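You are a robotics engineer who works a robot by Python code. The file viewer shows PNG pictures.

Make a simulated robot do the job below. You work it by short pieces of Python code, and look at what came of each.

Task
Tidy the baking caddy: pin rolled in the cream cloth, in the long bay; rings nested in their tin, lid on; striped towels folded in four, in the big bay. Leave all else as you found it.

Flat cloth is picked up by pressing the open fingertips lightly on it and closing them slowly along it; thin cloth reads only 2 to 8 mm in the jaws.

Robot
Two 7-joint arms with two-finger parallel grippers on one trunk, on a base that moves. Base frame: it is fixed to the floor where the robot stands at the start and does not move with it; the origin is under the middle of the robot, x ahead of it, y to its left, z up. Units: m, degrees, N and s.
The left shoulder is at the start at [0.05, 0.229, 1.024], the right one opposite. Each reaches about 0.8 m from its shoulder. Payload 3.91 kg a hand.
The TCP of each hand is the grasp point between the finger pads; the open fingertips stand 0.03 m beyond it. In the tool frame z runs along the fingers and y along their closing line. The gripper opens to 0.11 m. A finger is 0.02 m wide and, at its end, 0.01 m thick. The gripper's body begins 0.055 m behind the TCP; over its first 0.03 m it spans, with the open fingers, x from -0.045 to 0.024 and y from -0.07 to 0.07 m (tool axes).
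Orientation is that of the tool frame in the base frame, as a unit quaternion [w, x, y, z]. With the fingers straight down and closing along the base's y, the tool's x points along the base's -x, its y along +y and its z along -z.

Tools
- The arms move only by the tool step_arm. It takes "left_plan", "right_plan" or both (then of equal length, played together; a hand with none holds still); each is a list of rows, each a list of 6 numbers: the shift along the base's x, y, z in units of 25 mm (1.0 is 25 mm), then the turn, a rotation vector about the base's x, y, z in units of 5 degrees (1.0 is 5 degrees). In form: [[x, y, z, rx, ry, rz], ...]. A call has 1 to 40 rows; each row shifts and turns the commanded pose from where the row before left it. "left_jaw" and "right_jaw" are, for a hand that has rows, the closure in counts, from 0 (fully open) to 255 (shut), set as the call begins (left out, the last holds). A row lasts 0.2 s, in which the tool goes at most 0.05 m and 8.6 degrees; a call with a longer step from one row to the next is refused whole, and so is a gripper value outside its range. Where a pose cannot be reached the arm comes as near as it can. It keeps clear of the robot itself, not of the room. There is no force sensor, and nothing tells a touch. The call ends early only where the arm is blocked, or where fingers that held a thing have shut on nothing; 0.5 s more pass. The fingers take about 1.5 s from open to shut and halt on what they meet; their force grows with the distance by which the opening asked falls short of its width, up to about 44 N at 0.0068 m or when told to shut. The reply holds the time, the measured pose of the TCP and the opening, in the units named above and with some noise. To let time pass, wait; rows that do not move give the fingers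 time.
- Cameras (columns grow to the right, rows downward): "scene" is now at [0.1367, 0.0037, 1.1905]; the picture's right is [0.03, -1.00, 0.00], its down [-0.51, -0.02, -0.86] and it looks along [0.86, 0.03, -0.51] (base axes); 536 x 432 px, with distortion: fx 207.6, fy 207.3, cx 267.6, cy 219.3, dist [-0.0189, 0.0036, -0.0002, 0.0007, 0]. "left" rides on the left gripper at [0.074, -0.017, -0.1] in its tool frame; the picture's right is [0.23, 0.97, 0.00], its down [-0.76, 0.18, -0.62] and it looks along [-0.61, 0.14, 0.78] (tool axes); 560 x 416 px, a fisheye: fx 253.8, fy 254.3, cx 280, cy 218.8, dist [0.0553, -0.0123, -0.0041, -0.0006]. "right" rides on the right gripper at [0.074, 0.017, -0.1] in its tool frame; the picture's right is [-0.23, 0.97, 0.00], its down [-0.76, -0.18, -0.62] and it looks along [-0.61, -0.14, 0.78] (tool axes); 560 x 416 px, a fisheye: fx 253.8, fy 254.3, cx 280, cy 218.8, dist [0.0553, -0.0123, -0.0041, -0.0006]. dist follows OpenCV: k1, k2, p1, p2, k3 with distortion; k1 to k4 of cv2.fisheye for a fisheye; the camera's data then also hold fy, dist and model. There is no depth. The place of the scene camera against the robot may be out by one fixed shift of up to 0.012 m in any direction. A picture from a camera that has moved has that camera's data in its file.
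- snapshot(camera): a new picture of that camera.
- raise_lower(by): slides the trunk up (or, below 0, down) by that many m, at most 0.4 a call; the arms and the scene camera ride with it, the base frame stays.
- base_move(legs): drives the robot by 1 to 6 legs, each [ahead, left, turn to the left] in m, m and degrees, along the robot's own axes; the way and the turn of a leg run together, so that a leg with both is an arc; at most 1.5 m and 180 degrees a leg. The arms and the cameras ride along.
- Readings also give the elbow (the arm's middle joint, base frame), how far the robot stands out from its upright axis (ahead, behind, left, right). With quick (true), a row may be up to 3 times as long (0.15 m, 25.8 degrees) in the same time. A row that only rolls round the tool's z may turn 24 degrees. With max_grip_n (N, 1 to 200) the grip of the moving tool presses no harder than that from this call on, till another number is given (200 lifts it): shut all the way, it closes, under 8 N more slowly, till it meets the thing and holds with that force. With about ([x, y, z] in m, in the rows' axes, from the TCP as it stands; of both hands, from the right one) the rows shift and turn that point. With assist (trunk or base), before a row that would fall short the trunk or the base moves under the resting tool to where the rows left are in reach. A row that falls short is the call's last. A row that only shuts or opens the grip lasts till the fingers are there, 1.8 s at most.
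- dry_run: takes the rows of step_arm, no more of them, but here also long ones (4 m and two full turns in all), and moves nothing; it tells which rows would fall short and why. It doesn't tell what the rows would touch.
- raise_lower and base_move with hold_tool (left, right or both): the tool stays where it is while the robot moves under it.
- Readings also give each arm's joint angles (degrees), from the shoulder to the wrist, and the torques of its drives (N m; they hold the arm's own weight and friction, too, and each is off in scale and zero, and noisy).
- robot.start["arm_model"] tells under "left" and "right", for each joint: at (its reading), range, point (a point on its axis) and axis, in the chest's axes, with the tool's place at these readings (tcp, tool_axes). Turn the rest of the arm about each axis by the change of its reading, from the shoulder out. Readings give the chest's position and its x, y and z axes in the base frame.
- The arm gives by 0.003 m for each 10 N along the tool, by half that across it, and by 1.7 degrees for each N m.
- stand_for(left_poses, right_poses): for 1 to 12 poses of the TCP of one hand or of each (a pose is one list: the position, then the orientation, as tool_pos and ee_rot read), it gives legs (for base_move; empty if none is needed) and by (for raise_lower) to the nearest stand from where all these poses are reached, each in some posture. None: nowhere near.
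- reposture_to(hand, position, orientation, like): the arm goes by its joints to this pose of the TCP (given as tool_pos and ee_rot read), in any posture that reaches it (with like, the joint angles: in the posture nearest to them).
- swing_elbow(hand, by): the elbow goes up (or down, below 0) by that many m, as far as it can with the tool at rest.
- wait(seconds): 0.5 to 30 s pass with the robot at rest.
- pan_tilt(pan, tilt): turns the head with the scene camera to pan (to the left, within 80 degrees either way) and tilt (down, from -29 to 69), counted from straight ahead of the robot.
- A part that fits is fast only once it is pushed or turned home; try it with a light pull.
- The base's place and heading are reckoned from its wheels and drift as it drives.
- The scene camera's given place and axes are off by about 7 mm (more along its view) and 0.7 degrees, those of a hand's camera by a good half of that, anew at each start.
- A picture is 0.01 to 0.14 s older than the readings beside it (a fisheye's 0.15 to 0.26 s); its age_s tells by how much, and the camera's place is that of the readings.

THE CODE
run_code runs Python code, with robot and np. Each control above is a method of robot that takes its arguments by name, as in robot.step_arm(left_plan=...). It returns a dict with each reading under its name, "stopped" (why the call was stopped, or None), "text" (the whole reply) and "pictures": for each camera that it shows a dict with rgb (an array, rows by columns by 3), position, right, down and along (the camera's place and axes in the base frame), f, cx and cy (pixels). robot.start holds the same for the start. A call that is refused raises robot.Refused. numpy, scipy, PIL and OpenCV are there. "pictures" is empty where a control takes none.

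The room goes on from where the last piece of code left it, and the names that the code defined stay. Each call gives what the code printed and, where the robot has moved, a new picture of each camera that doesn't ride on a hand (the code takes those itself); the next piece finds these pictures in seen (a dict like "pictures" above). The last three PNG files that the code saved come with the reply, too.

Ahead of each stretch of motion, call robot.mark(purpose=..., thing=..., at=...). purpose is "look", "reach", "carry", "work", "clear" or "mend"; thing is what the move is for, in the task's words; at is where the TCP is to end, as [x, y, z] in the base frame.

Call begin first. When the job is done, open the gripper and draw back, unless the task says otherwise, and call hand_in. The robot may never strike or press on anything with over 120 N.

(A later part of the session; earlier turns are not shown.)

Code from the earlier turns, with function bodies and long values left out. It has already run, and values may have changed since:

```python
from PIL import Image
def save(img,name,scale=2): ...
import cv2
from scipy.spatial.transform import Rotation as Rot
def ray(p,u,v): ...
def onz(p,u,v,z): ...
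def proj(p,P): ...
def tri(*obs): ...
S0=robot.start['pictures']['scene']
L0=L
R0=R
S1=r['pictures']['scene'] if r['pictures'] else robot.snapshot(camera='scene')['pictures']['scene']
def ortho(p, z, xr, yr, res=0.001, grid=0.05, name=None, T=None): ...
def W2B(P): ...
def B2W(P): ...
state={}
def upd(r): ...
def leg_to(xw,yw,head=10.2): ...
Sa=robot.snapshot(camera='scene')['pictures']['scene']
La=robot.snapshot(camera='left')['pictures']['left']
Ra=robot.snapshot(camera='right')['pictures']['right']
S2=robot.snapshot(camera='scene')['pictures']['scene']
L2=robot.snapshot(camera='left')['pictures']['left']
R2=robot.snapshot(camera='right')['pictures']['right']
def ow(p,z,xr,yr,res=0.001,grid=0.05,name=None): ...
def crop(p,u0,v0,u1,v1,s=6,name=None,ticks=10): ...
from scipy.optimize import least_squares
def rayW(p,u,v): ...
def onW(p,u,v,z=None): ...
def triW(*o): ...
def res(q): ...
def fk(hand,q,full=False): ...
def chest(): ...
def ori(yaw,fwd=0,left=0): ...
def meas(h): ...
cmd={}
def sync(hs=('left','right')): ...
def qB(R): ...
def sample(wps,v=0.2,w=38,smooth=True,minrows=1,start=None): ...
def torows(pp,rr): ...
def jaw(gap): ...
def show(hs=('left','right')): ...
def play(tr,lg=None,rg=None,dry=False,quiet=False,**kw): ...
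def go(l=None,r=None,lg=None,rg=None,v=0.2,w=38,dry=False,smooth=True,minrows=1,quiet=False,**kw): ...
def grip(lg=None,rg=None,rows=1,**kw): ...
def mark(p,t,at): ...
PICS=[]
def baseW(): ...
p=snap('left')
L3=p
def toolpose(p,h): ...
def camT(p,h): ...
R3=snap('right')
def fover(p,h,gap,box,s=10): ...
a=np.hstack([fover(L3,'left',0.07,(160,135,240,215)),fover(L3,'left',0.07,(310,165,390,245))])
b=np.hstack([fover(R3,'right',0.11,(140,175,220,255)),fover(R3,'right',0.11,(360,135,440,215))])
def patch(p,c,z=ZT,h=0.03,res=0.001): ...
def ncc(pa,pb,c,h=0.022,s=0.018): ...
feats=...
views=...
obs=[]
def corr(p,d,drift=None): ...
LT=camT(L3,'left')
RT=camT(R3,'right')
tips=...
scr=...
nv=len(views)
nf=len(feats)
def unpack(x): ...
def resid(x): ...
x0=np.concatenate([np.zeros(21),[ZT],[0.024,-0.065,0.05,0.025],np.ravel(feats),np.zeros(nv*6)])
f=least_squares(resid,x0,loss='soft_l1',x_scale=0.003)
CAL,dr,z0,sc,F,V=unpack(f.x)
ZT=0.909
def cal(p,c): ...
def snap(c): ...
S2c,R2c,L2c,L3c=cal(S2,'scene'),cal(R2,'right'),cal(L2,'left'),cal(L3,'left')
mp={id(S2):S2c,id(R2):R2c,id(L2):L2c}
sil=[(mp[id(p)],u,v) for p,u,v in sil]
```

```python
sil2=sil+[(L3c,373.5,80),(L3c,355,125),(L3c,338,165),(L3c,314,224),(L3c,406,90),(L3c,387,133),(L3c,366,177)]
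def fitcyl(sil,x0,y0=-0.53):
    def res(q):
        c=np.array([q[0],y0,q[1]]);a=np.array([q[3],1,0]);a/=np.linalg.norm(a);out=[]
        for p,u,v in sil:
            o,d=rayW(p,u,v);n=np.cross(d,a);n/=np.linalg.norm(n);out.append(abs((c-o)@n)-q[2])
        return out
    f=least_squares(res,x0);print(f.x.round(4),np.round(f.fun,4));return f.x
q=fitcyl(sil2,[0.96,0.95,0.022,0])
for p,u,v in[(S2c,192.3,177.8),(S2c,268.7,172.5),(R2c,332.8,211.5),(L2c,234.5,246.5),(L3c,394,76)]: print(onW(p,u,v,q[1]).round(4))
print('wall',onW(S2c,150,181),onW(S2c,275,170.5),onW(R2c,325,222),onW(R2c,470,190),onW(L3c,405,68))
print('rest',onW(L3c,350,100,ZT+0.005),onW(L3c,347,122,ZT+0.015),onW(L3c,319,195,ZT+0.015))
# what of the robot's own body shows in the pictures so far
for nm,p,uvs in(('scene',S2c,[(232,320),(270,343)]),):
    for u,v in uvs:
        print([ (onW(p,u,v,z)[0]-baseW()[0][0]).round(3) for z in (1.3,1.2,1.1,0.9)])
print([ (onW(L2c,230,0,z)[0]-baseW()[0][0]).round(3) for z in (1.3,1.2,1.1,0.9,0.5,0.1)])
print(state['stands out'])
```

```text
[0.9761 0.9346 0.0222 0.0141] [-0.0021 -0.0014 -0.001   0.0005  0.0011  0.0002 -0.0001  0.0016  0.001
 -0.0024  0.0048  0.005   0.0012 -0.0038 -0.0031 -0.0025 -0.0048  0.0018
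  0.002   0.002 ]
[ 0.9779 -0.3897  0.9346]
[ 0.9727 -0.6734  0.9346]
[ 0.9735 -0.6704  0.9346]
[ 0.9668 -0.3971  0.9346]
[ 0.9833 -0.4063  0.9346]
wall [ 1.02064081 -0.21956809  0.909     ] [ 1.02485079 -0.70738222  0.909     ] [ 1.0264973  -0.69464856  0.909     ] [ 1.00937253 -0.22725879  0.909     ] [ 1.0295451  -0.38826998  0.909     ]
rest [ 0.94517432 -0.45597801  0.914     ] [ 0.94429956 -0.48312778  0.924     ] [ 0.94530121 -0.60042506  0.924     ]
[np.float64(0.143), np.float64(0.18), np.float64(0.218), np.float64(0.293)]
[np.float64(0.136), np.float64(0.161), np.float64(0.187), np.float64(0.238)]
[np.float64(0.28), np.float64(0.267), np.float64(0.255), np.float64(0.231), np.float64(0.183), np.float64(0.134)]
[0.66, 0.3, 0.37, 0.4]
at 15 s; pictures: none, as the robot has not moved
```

```python
def drive(xw,yw,head=10.2,**kw):
    r=upd(robot.base_move(legs=[leg_to(xw,yw,head)],**kw)); sync(); print('base',baseW(),r['stopped'],state['chest position']); return r
mark('reach','pin',[0.963,-0.535,0.962])
drive(0.258,-0.575,0.2); show(['left'])
A=ori(90,22); zt=A.apply([0,0,1]); pc=np.array([0.972,-0.533,0.94])
go(l=[(pc-zt*0.085,A),(pc-zt*0.022,A)],dry=True)
go(l=[(pc-zt*0.085,A)],lg=0.058)
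p=snap('left');save(p['rgb'],'l.png');L4=p
```

```text
base (array([ 0.2554, -0.5767]), 0.3) None [0.3551, -0.5214, 1.2231]
left pos [ 0.8597 -0.6045  1.0793] err mm [0. 0. 0.] rot err 0.0 gap 0.07 q [112.5, 16.3, -119.3, 79.9, 92.9, -60.1, -25.8] tq [16.39, 0.12, 5.21, -2.11, -0.26, 0.05, -0.02] elb [ 0.64 -0.34  1.33]
7 rows; every row is in reach
left pos [ 0.9406 -0.5318  1.0195] err mm [0.4 1.2 0.7] rot err 0.1 gap 0.058 q [101.5, 16.6, -120.8, 58.4, 96.6, -58.8, -37.5] tq [18.01, -0.93, 4.22, -1.71, -0.27, 0.15, 0.07] elb [ 0.65 -0.34  1.27]
at 18 s; pictures: scene, l.png
```

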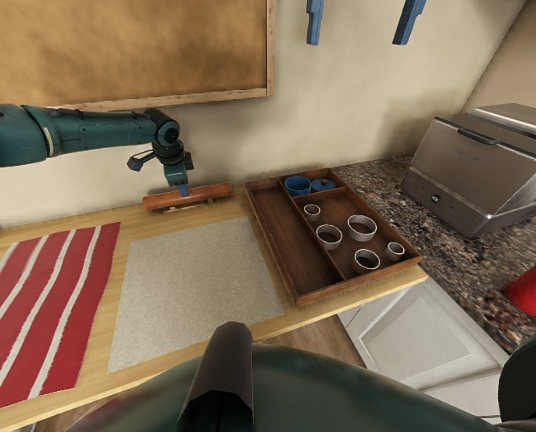

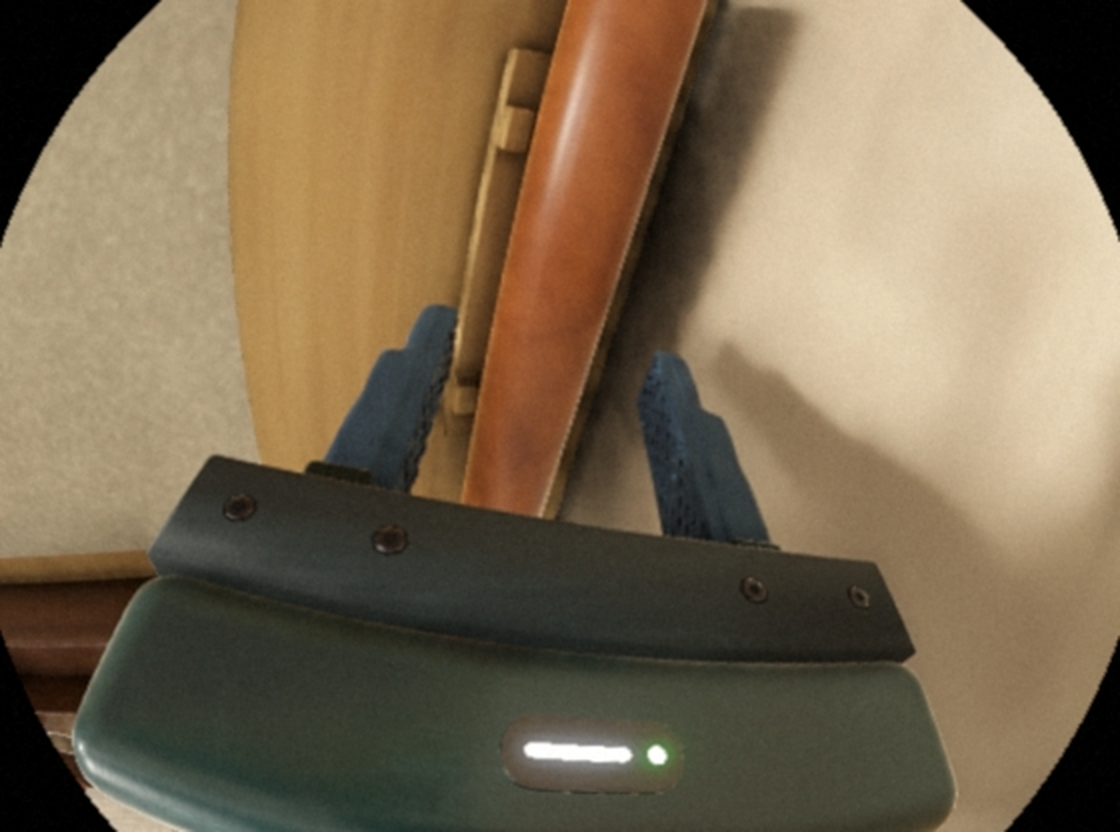

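```python
def pin_edges(p,rows,ur):
    im=p['rgb'].astype(float);sc=(im[...,0]-im[...,1])/(im[...,0]+im[...,1]+1);sc=cv2.GaussianBlur(sc,(0,0),0.7);out=[]
    for v in rows:
        s=sc[v,ur[0]:ur[1]];m=np.where(s>0.2)[0]
        if len(m)>8: out+=[(p,ur[0]+m[0]-0.7,v),(p,ur[0]+m[-1]+1.0,v)]
    return out
e4=pin_edges(L4,range(10,250,30),(220,380));print([(round(u),v) for _,u,v in e4])
e3=pin_edges(L3c,range(92,175,20),(330,420));print([(round(u),v) for _,u,v in e3])
fitcyl(e4+e3,[0.97,0.94,0.022,0])
def fit1(e,r,x0,y0=-0.53):
    def res(q):
        c=np.array([q[0],y0,q[1]]);a=np.array([q[2],1,0]);a/=np.linalg.norm(a);out=[]
        for p,u,v in e:
            o,d=rayW(p,u,v);n=np.cross(d,a);n/=np.linalg.norm(n);out.append(abs((c-o)@n)-r)
        return out
    f=least_squares(res,x0);print(r,f.x.round(4),np.abs(f.fun).max().round(4));return f.x
for r_ in(0.02,0.021,0.0225,0.024): fit1(e4,r_,[0.97,0.94,0])
ow(L4,ZT,(0.75,1.1),(-0.75,-0.35),0.0005,0.02,'o.png');
```

```text
[(269, 10), (353, 10), (265, 40), (339, 40), (261, 70), (334, 70), (253, 100), (320, 100), (246, 130), (315, 130), (242, 160), (301, 160), (228, 190), (290, 190), (233, 220), (280, 220)]
[(360, 92), (405, 92), (356, 112), (396, 112), (342, 132), (387, 132), (339, 152), (378, 152), (329, 172), (368, 172)]
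[0.9748 0.9335 0.0252 0.0094] [ 0.0026  0.001   0.0002 -0.0017 -0.0021  0.0016 -0.0012 -0.0012 -0.0007
  0.0023 -0.0023 -0.0006  0.0052 -0.0015 -0.0041 -0.0017  0.0015  0.0006
 -0.003   0.0003  0.0047  0.0003 -0.0016  0.0006  0.0009  0.0001]
0.02 [0.957  0.9689 0.0086] 0.0042
0.021 [0.9605 0.962  0.0086] 0.0045
0.0225 [0.9658 0.9516 0.0086] 0.0048
0.024 [0.971  0.9412 0.0086] 0.0051
at 18 s; pictures: o.png
```

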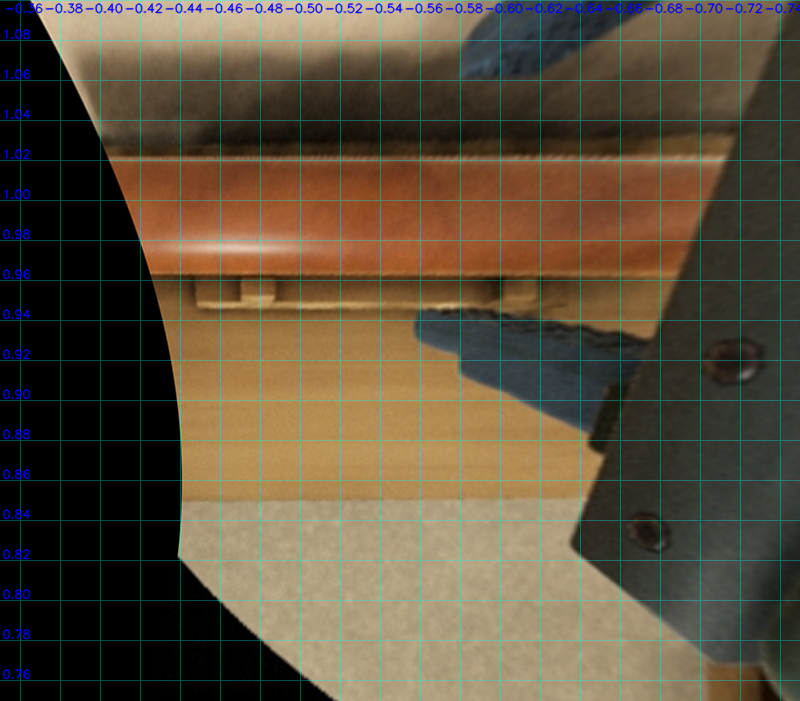

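```python
A=ori(90,20); zt=A.apply([0,0,1]); pc=np.array([0.9755,-0.532,0.937])
go(l=[(pc-zt*0.06,A),(pc-zt*0.0225,A)],v=0.08,lg=0.056)
p=snap('left');L5=p
grip(lg=0,max_grip_n=35)
p=snap('left');save(np.vstack([L5['rgb'],p['rgb']]),'l.png')
```

```text
left pos [ 0.9677 -0.5322  0.9593] err mm [-0.2 -0.2  1.2] rot err 0.2 gap 0.055 q [90.2, 9.7, -117.2, 38.6, 98.4, -57.7, -48.7] tq [18.76, -0.16, 3.09, -1.74, -0.23, 0.26, 0.02] elb [ 0.66 -0.38  1.22]
left pos [ 0.9674 -0.5322  0.9591] err mm [-0.4 -0.2  1. ] rot err 0.2 gap 0.0436 q [90.2, 9.7, -117.3, 38.7, 98.3, -57.7, -48.6] tq [18.87, -0.14, 2.73, -2.04, -0.21, 0.25, 0.07] elb [ 0.66 -0.38  1.22]
at 20 s; pictures: scene, l.png
```

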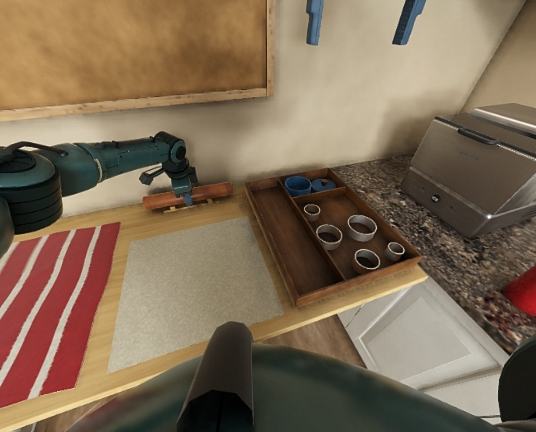

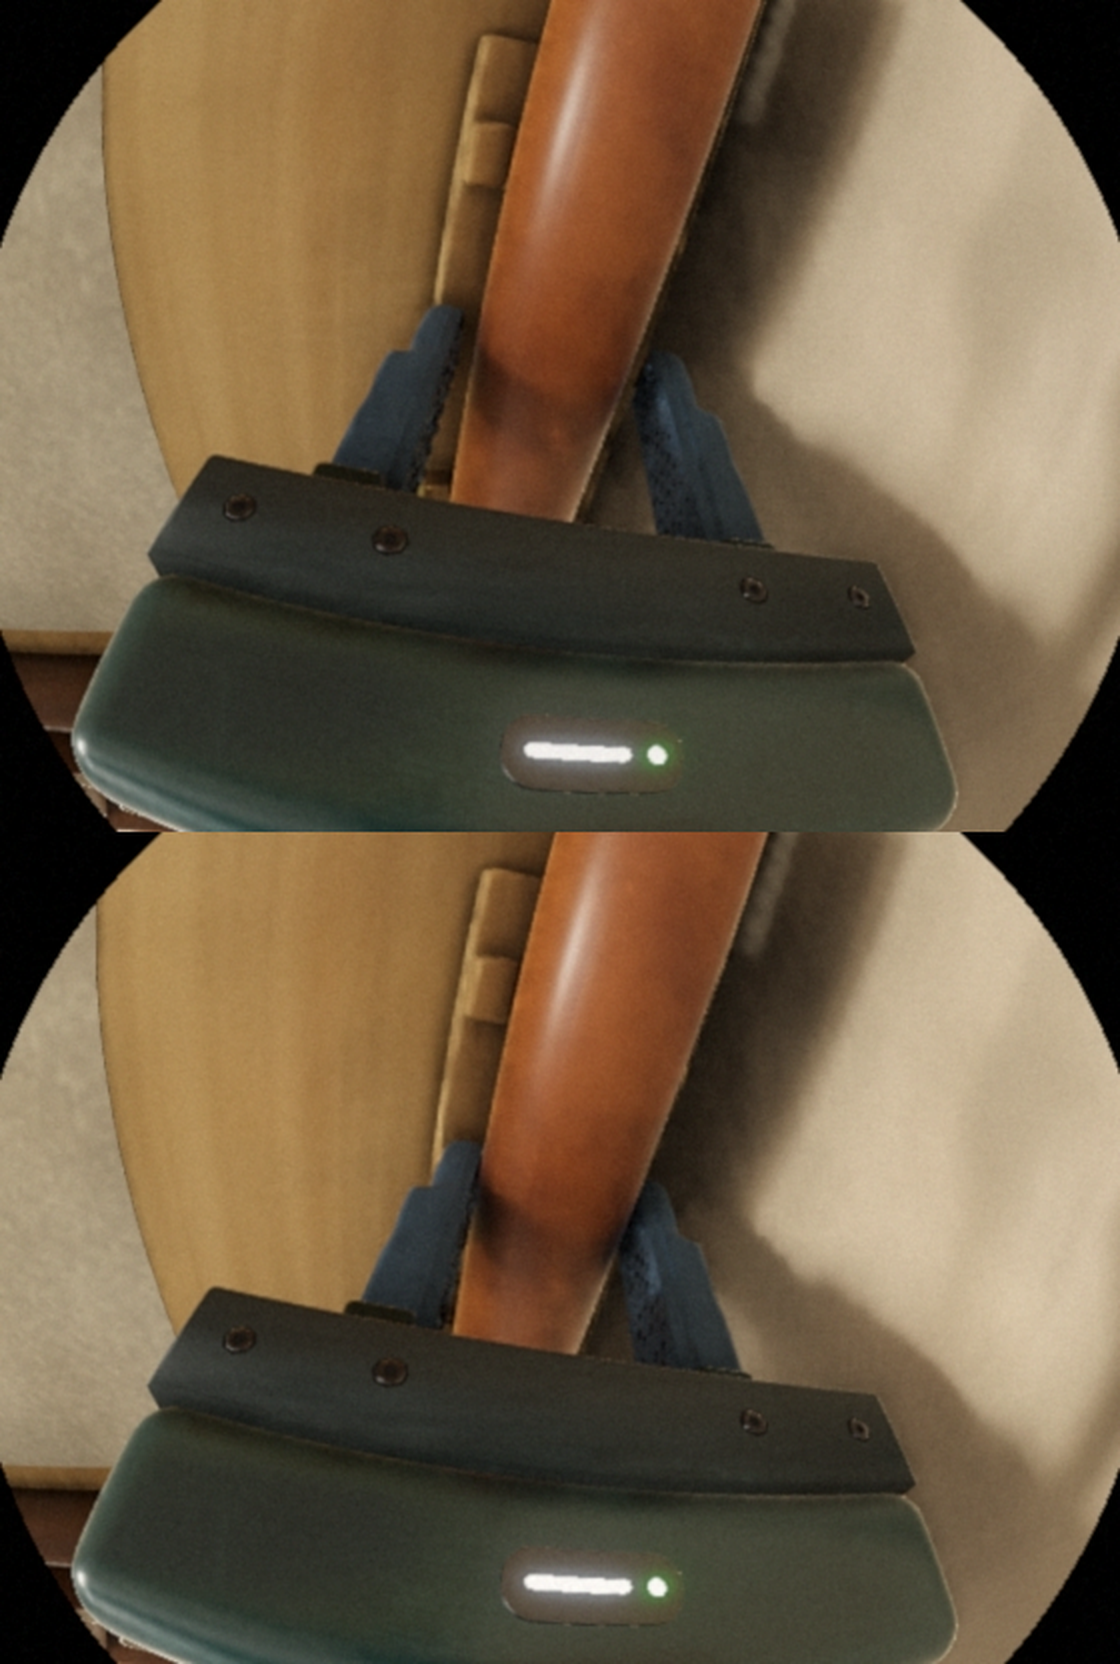

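```python
mark('carry','pin',[0.66,-0.53,0.955])
p0=cmd['left'][0]
go(l=[(p0+[-0.006,0,0.035],None),([0.84,-0.60,1.02],ori(84,5))],v=0.18)
drive(0.185,-0.53,10.2); show(['left'])
p=snap('left');L6=p;s=snap('scene');save(p['rgb'],'l.png')
Image.fromarray(np.vstack([ow(s,ZT,(0.45,1.1),(-0.9,-0.2),0.001,0.05),ow(p,ZT,(0.45,1.1),(-0.9,-0.2),0.001,0.05)])).save('o.png')
```

```text
left pos [ 0.8399 -0.5995  1.0209] err mm [-0.1  0.5  0.9] rot err 0.4 gap 0.0436 q [102.7, 12.3, -115.9, 65.8, 106.7, -72.1, -36.9] tq [17.92, 0.18, 5.5, -2.19, -0.02, 0.03, 0.05] elb [ 0.65 -0.36  1.28]
base (array([ 0.186 , -0.5299]), 9.8) None [0.278, -0.4876, 1.2232]
left pos [ 0.7658 -0.457   1.02  ] err mm [0. 0. 0.] rot err 0.0 gap 0.0436 q [102.5, 12.3, -115.8, 65.6, 106.9, -72.1, -37.2] tq [18.23, 0.16, 5.37, -2.31, -0.07, -0.1, 0.01] elb [ 0.54 -0.25  1.28]
at 24 s; pictures: scene, l.png, o.png
```

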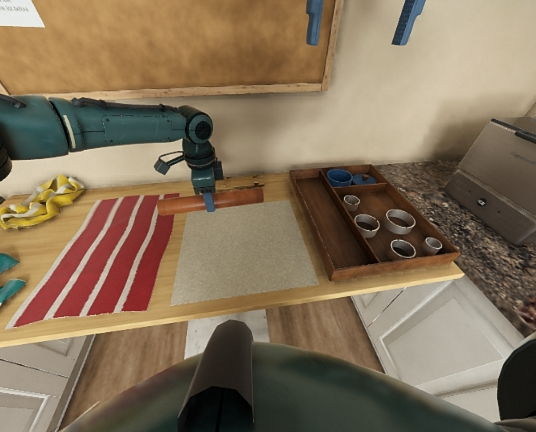

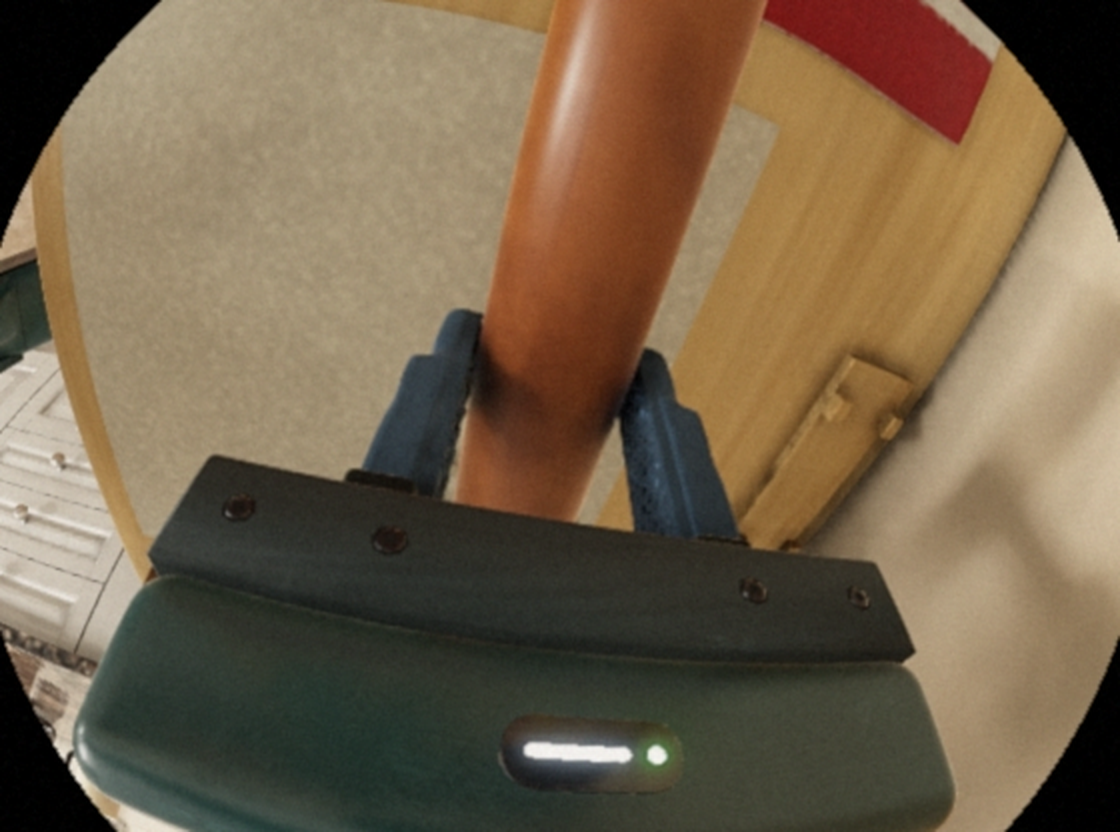

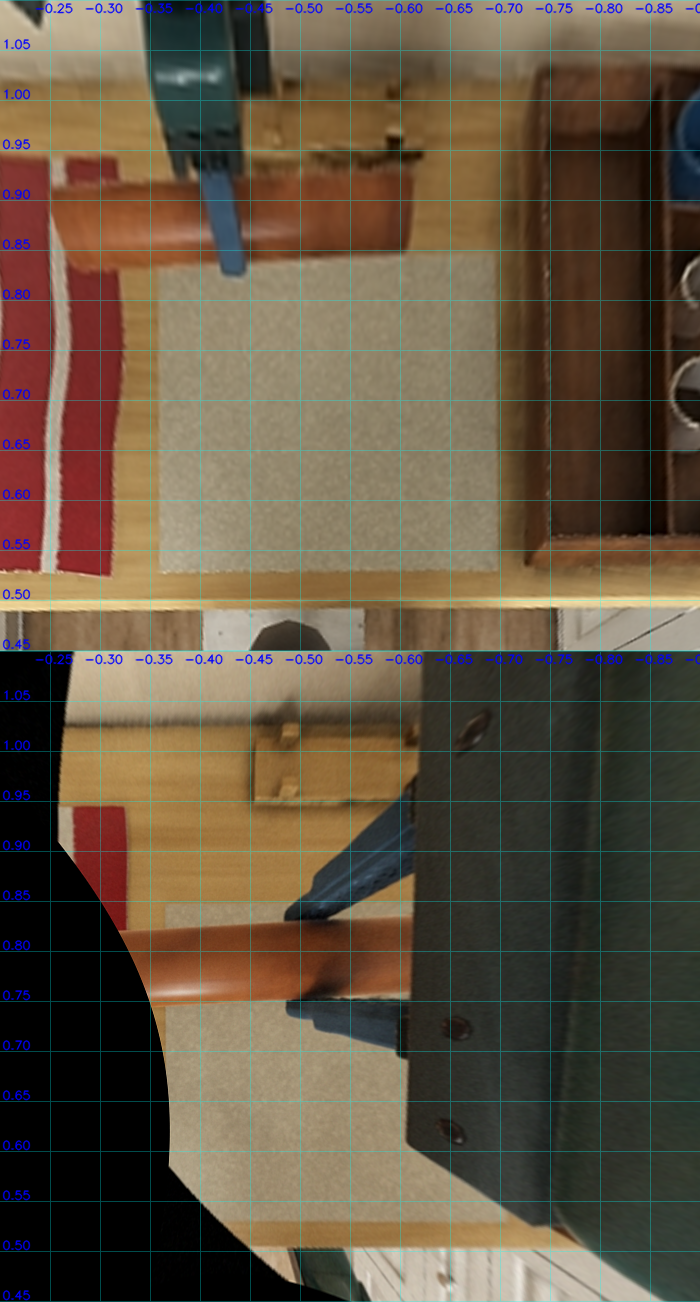

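```python
tp,tR=meas('left')
for u,v in((157.7,208),(263.5,195.3)): print(tR.inv().apply(onW(s,u,v,0.9975)-tp).round(4))
e6=[(L6,u/2-.25,v/2-.25) for u,v in((552,5),(527,130),(497,260),(460,480),(765,5),(720,140),(672,270),(585,500))]
q=fit1(e6,0.0225,[0.77,0.997,0],y0=tp[1]);print(tR.inv().apply(np.array([q[0],tp[1],q[1]])-tp).round(4))
```

```text
[ 0.1416 -0.0024  0.0235]
[-0.1421 -0.0058  0.0209]
0.0225 [ 0.7696  0.9925 -0.061 ] 0.0007
[-0.0005  0.0014  0.0278]
at 24 s; pictures: none, as the robot has not moved
```

```python
V90=ori(90)
mark('carry','pin',[0.668,-0.529,0.9555])
plan=dict(l=[([0.668,-0.529,0.985],V90),([0.668,-0.529,0.9555],V90)],r=[([0.58,-0.72,1.2],ori(110)),([0.56,-0.72,1.13],V90)],v=[0.15,0.1])
go(**plan,dry=True)
go(**plan)
p=snap('left');q=snap('right');save(np.vstack([p['rgb'],q['rgb']]),'l.png')
```

```text
15 rows; every row is in reach
left pos [ 0.6673 -0.5286  0.9555] err mm [-0.7  0.4  0. ] rot err 0.4 gap 0.0436 q [98.9, 7.7, -117.4, 80.5, 104.0, -66.0, -21.5] tq [17.15, 0.42, 5.87, -0.96, 0.06, -0.12, 0.03] elb [ 0.55 -0.28  1.26]
right pos [ 0.5586 -0.7194  1.1304] err mm [-1.4  0.6  0.4] rot err 0.4 gap 0.11 q [136.0, 45.1, -124.9, 119.9, -62.5, 76.6, -29.2] tq [10.22, -3.24, 4.3, -2.77, 0.06, -0.2, -0.03] elb [ 0.4  -0.97  1.38]
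at 27 s; pictures: scene, l.png
```

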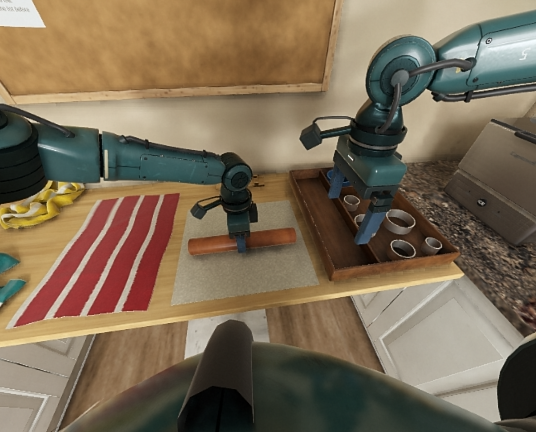

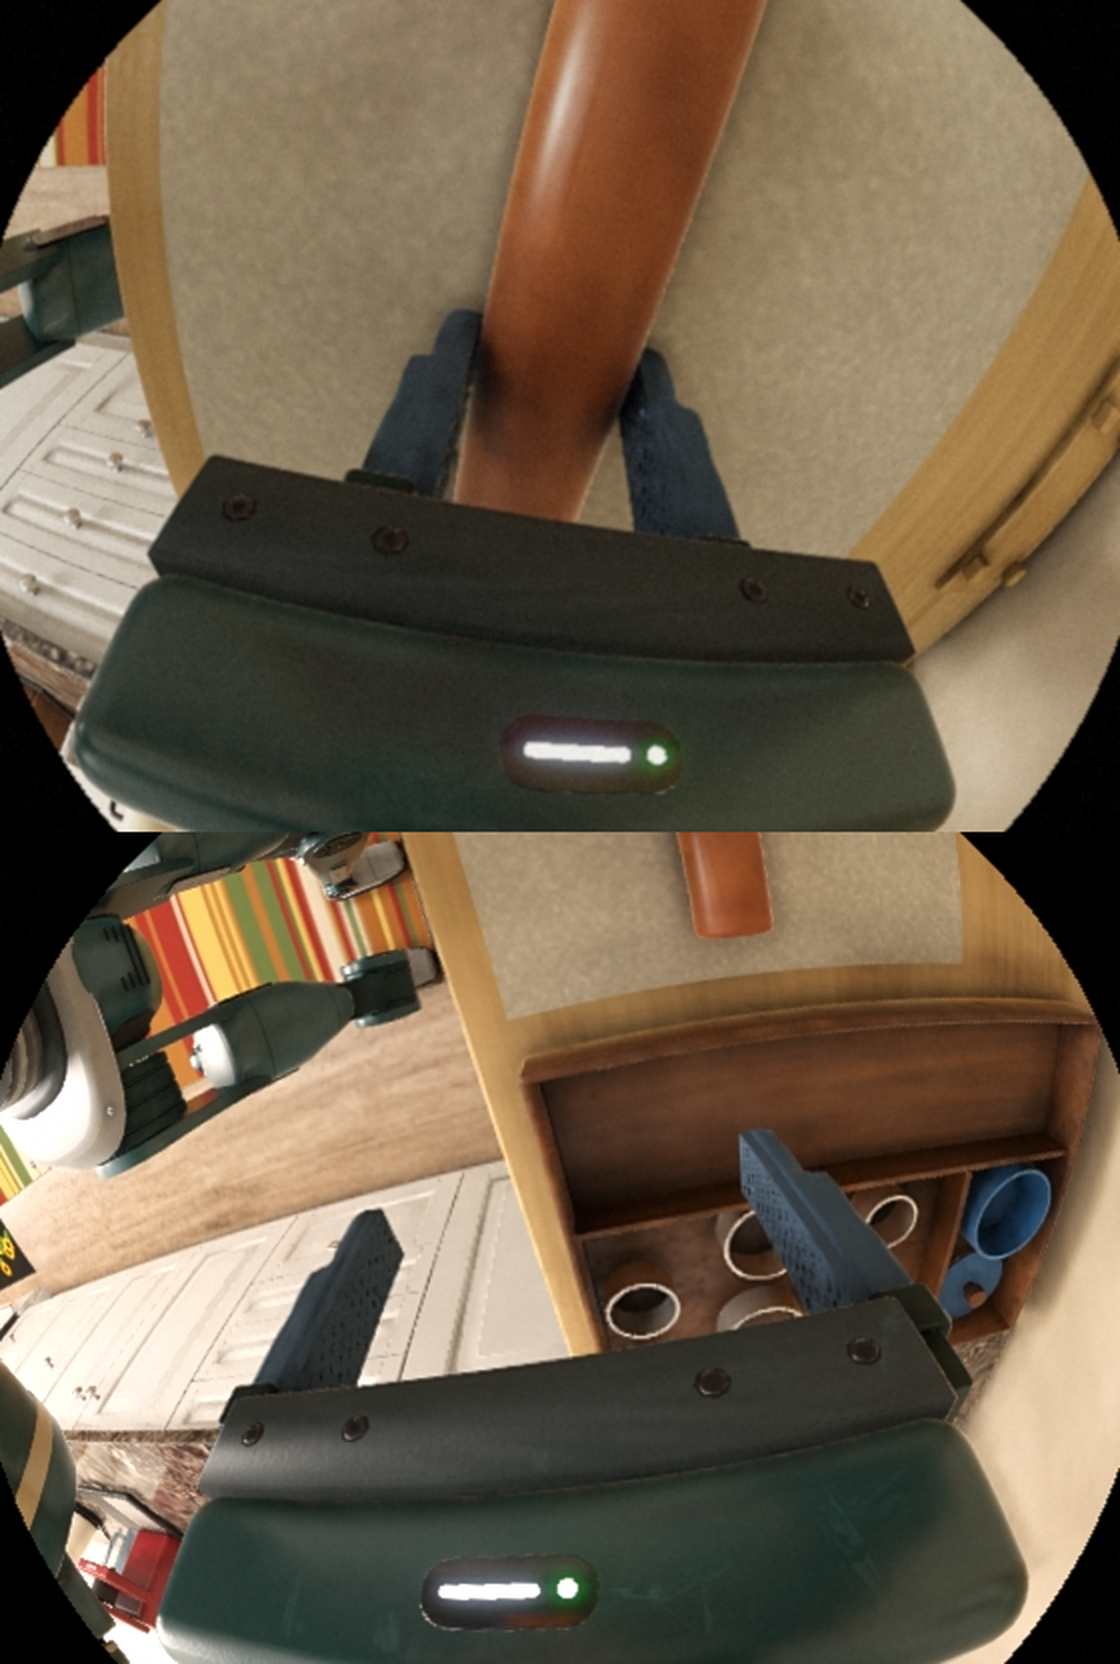

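```python
LOG=[]
def upd(r):
    for k,v in r.items():
        if k not in('pictures','text'): state[k]=v
    LOG.append(dict(state)); return r
LOG.append(dict(state))
mark('clear','pin',[0.668,-0.529,1.0])
grip(lg=0.056)
mark('reach','cream cloth',[0.556,-0.44,0.94])
go(l=[([0.668,-0.529,1.01],None),([0.60,-0.48,1.015],None),([0.556,-0.44,0.975],None)],r=[([0.56,-0.71,1.10],None),([0.556,-0.66,1.04],None),([0.556,-0.62,0.975],None)],rg=0.04,v=0.16)
p=snap('left');q=snap('right');s=snap('scene');save(np.vstack([p['rgb'],q['rgb']]),'l.png')
Image.fromarray(np.vstack([ow(x,ZT,(0.48,0.9),(-0.75,-0.3),0.0008,0.05) for x in(s,p,q)])).save('o.png')
```

```text
left pos [ 0.6676 -0.5288  0.9556] err mm [-0.4  0.2  0.1] rot err 0.4 gap 0.0566 q [98.9, 7.6, -117.3, 80.4, 104.0, -66.0, -21.6] tq [14.95, 0.38, 4.77, -0.8, 0.07, -0.06, -0.03] elb [ 0.55 -0.28  1.26]
left pos [ 0.5552 -0.4396  0.975 ] err mm [-0.8  0.4  0. ] rot err 0.2 gap 0.0566 q [109.4, 26.7, -122.9, 117.4, 95.5, -61.3, -5.0] tq [12.22, 0.0, 5.02, -0.85, 0.14, -0.14, -0.03] elb [ 0.51 -0.18  1.31]
right pos [ 0.5545 -0.6187  0.9753] err mm [-1.5  1.3  0.3] rot err 0.0 gap 0.0402 q [115.2, 21.7, -129.4, 116.8, -79.3, 54.4, -7.1] tq [12.53, 0.31, 3.98, -0.87, -0.05, -0.19, 0.07] elb [ 0.5  -0.86  1.34]
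at 30 s; pictures: scene, l.png, o.png
```

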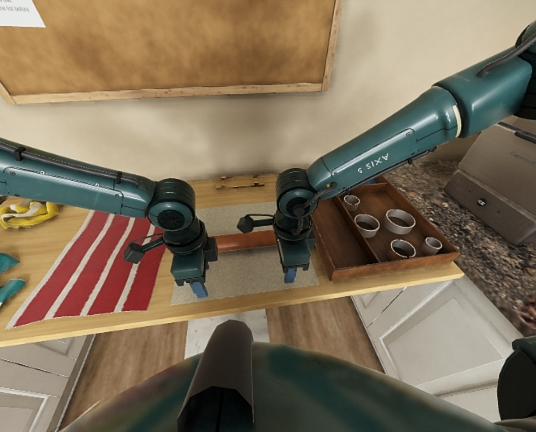

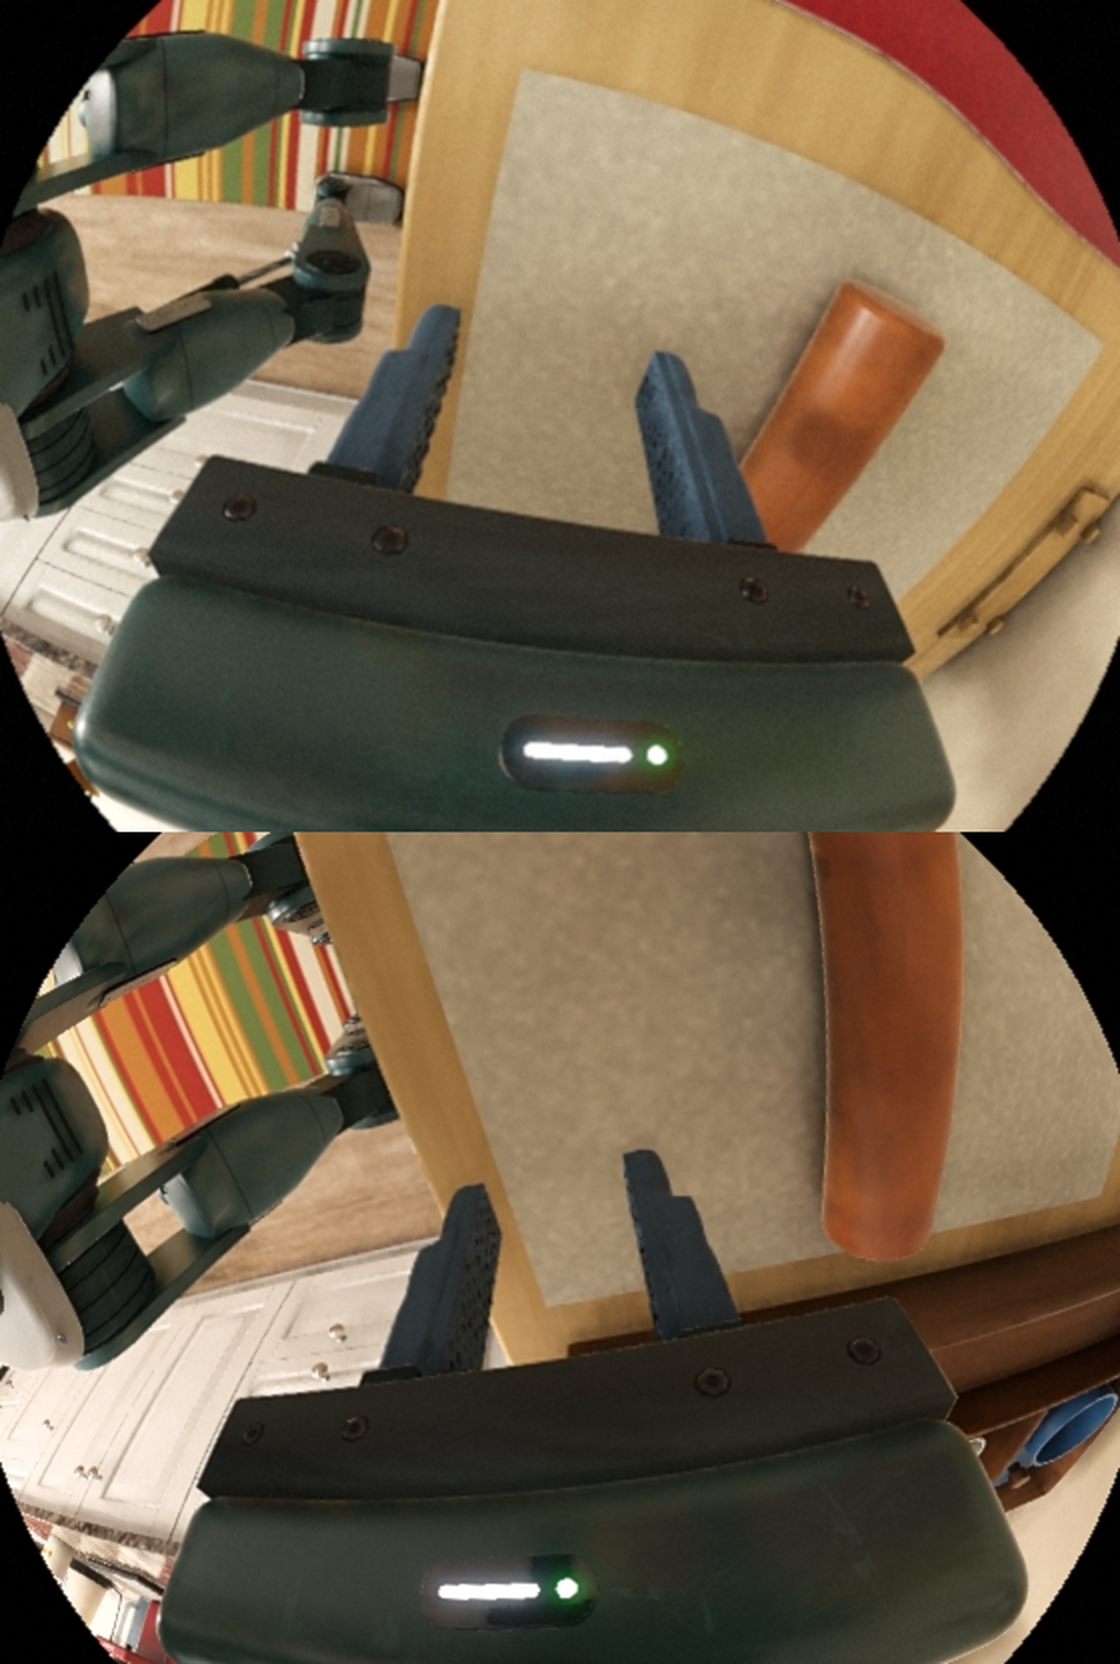

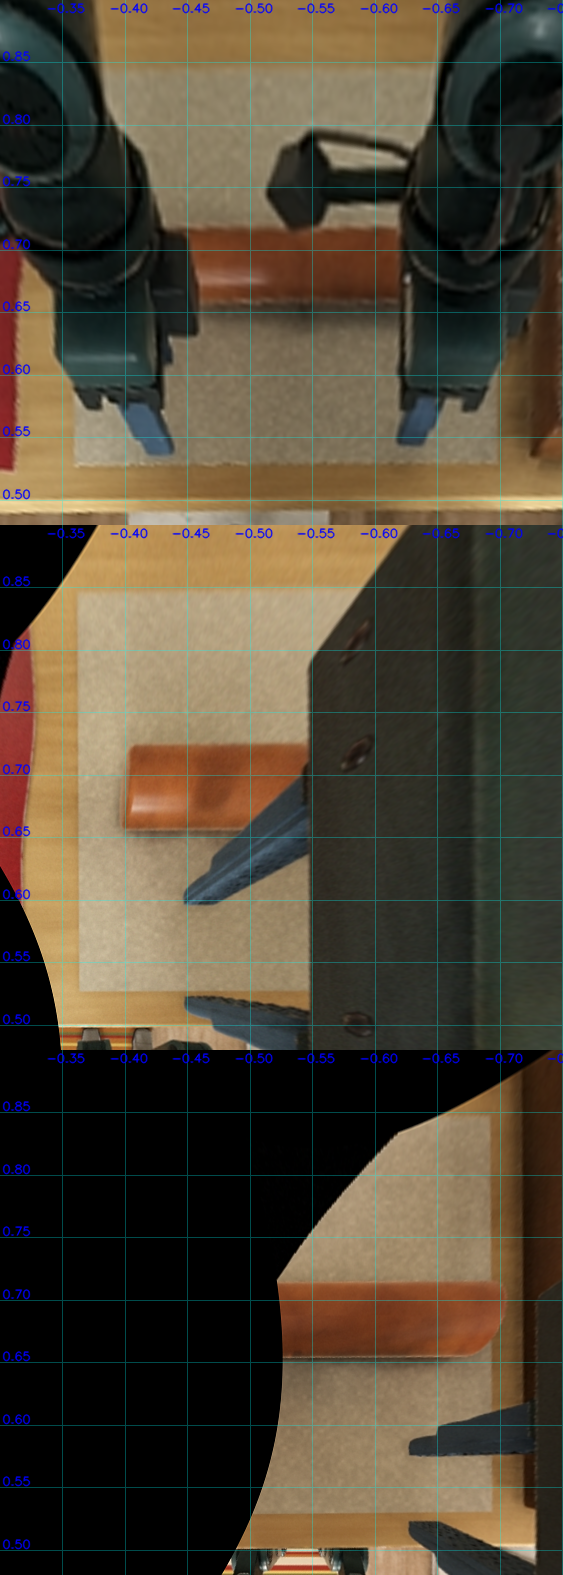

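```python
def jac(h,q):
    P,A,pts=fk(h,q,True);J=np.zeros((3,7))
    for i in range(7):
        q2=np.array(q,float);q2[i]+=0.01;J[:,i]=(fk(h,q2)[0]-P)/np.radians(0.01)
    return J
for h in('left','right'):print(h,jac(h,state[h+'_joint angles'])[2].round(3))
go(l=[([0.557,-0.44,0.95],None),([0.557,-0.44,0.938],None)],r=[([0.558,-0.62,0.95],None),([0.558,-0.62,0.938],None)],lg=0.04,v=[0.06,0.03])
```

```text
left [ 0.319  0.045  0.258 -0.035 -0.     0.    -0.   ]
right [ 0.318  0.06   0.237 -0.056  0.     0.     0.   ]
left pos [ 0.5562 -0.4396  0.9419] err mm [-0.8  0.4  3.9] rot err 0.4 gap 0.0406 q [105.1, 25.2, -125.3, 115.4, 90.8, -58.3, -3.5] tq [9.76, -1.2, 3.36, -0.17, -0.03, 0.24, 0.01] elb [ 0.52 -0.19  1.29]
right pos [ 0.5567 -0.6195  0.9404] err mm [-1.3  0.5  2.4] rot err 0.1 gap 0.0402 q [108.1, 21.9, -129.1, 114.6, -86.5, 54.2, -4.9] tq [10.67, -0.71, 3.72, -1.13, -0.05, -0.18, -0.05] elb [ 0.52 -0.86  1.3 ]
at 32 s; pictures: scene
```

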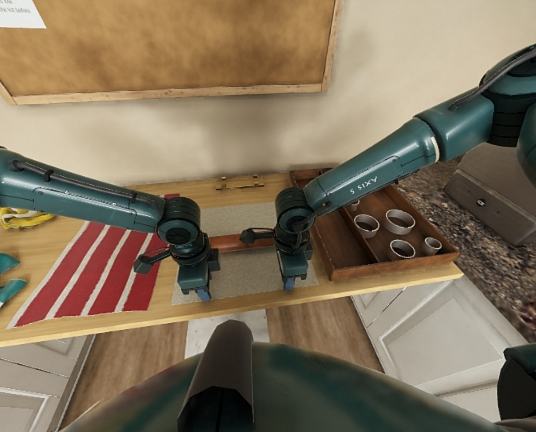

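```python
mark('work','cream cloth',[0.572,-0.44,0.94])
t0=state['time_s']
go(l=[([0.571,-0.44,0.9395],None)],r=[([0.572,-0.62,0.938],None)],lg=0,rg=0,v=0.02,smooth=False,max_grip_n=7.5)
print(state['time_s']-t0)
p=snap('left');q=snap('right');save(np.vstack([p['rgb'],q['rgb']]),'l.png')
```

```text
left pos [ 0.5691 -0.4395  0.9419] err mm [-1.9  0.5  2.4] rot err 0.3 gap 0.0248 q [104.6, 25.2, -124.8, 112.8, 92.0, -58.7, -6.3] tq [11.56, 0.58, 3.36, -0.67, -0.13, -0.23, 0.01] elb [ 0.52 -0.19  1.29]
right pos [ 0.5709 -0.619   0.9404] err mm [-1.1  1.   2.4] rot err 0.2 gap 0.0222 q [107.5, 21.6, -128.5, 111.5, -85.0, 55.1, -7.8] tq [10.93, 0.07, 3.27, -0.32, 0.08, -0.2, 0.05] elb [ 0.52 -0.86  1.3 ]
1.1999999999999993
at 33 s; pictures: scene, l.png
```

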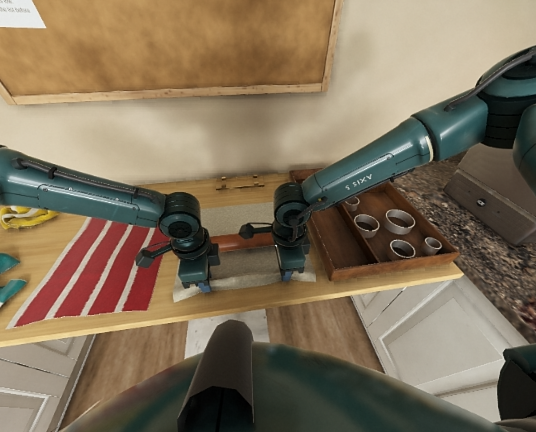

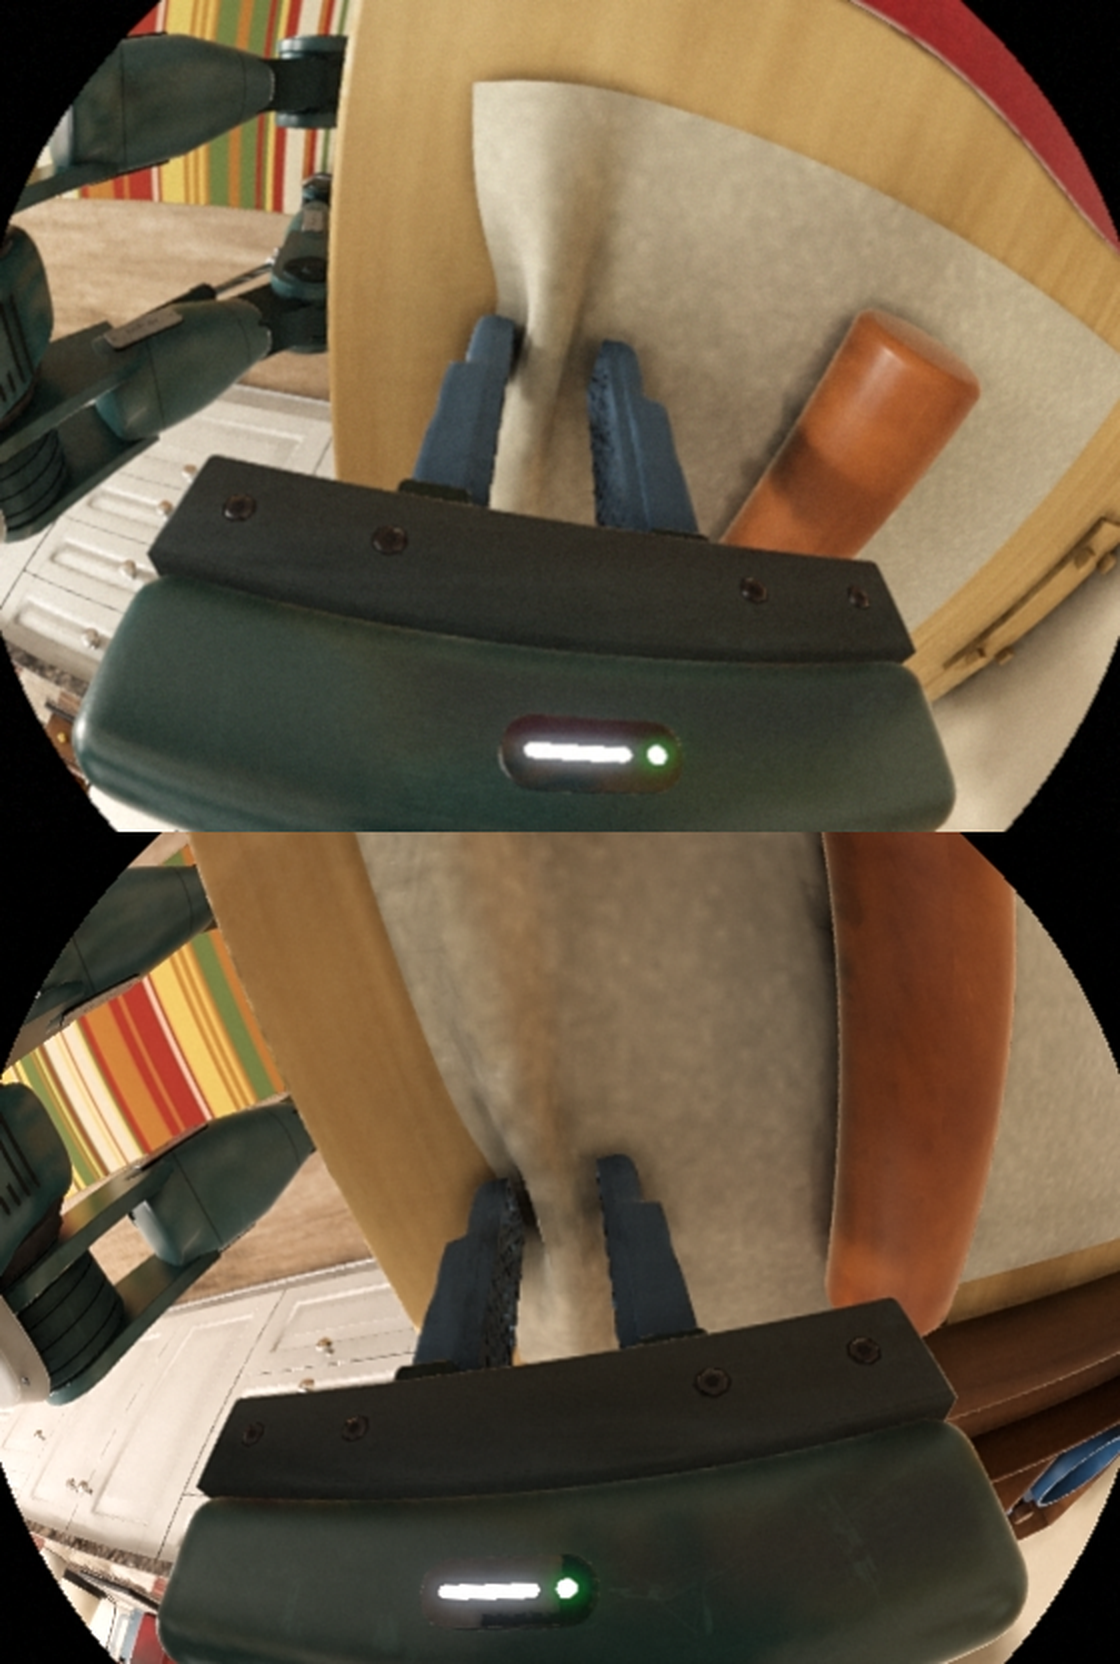

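```python
grip(lg=0,rg=0,max_grip_n=20)
p=snap('left');q=snap('right');save(np.vstack([p['rgb'],q['rgb']]),'l.png')
```

```text
left pos [ 0.5705 -0.4399  0.9419] err mm [-0.5  0.1  2.4] rot err 0.5 gap 0.0084 q [104.5, 25.1, -124.7, 112.6, 91.9, -58.8, -6.2] tq [11.57, -1.3, 3.38, 0.12, 0.07, -0.02, 0.03] elb [ 0.52 -0.19  1.29]
right pos [ 0.5714 -0.6189  0.9404] err mm [-0.6  1.1  2.4] rot err 0.2 gap 0.0076 q [107.4, 21.8, -128.4, 111.4, -84.8, 55.0, -8.2] tq [10.86, -0.36, 3.59, -0.57, 0.15, -0.31, 0.04] elb [ 0.52 -0.86  1.3 ]
at 34 s; pictures: scene, l.png
```

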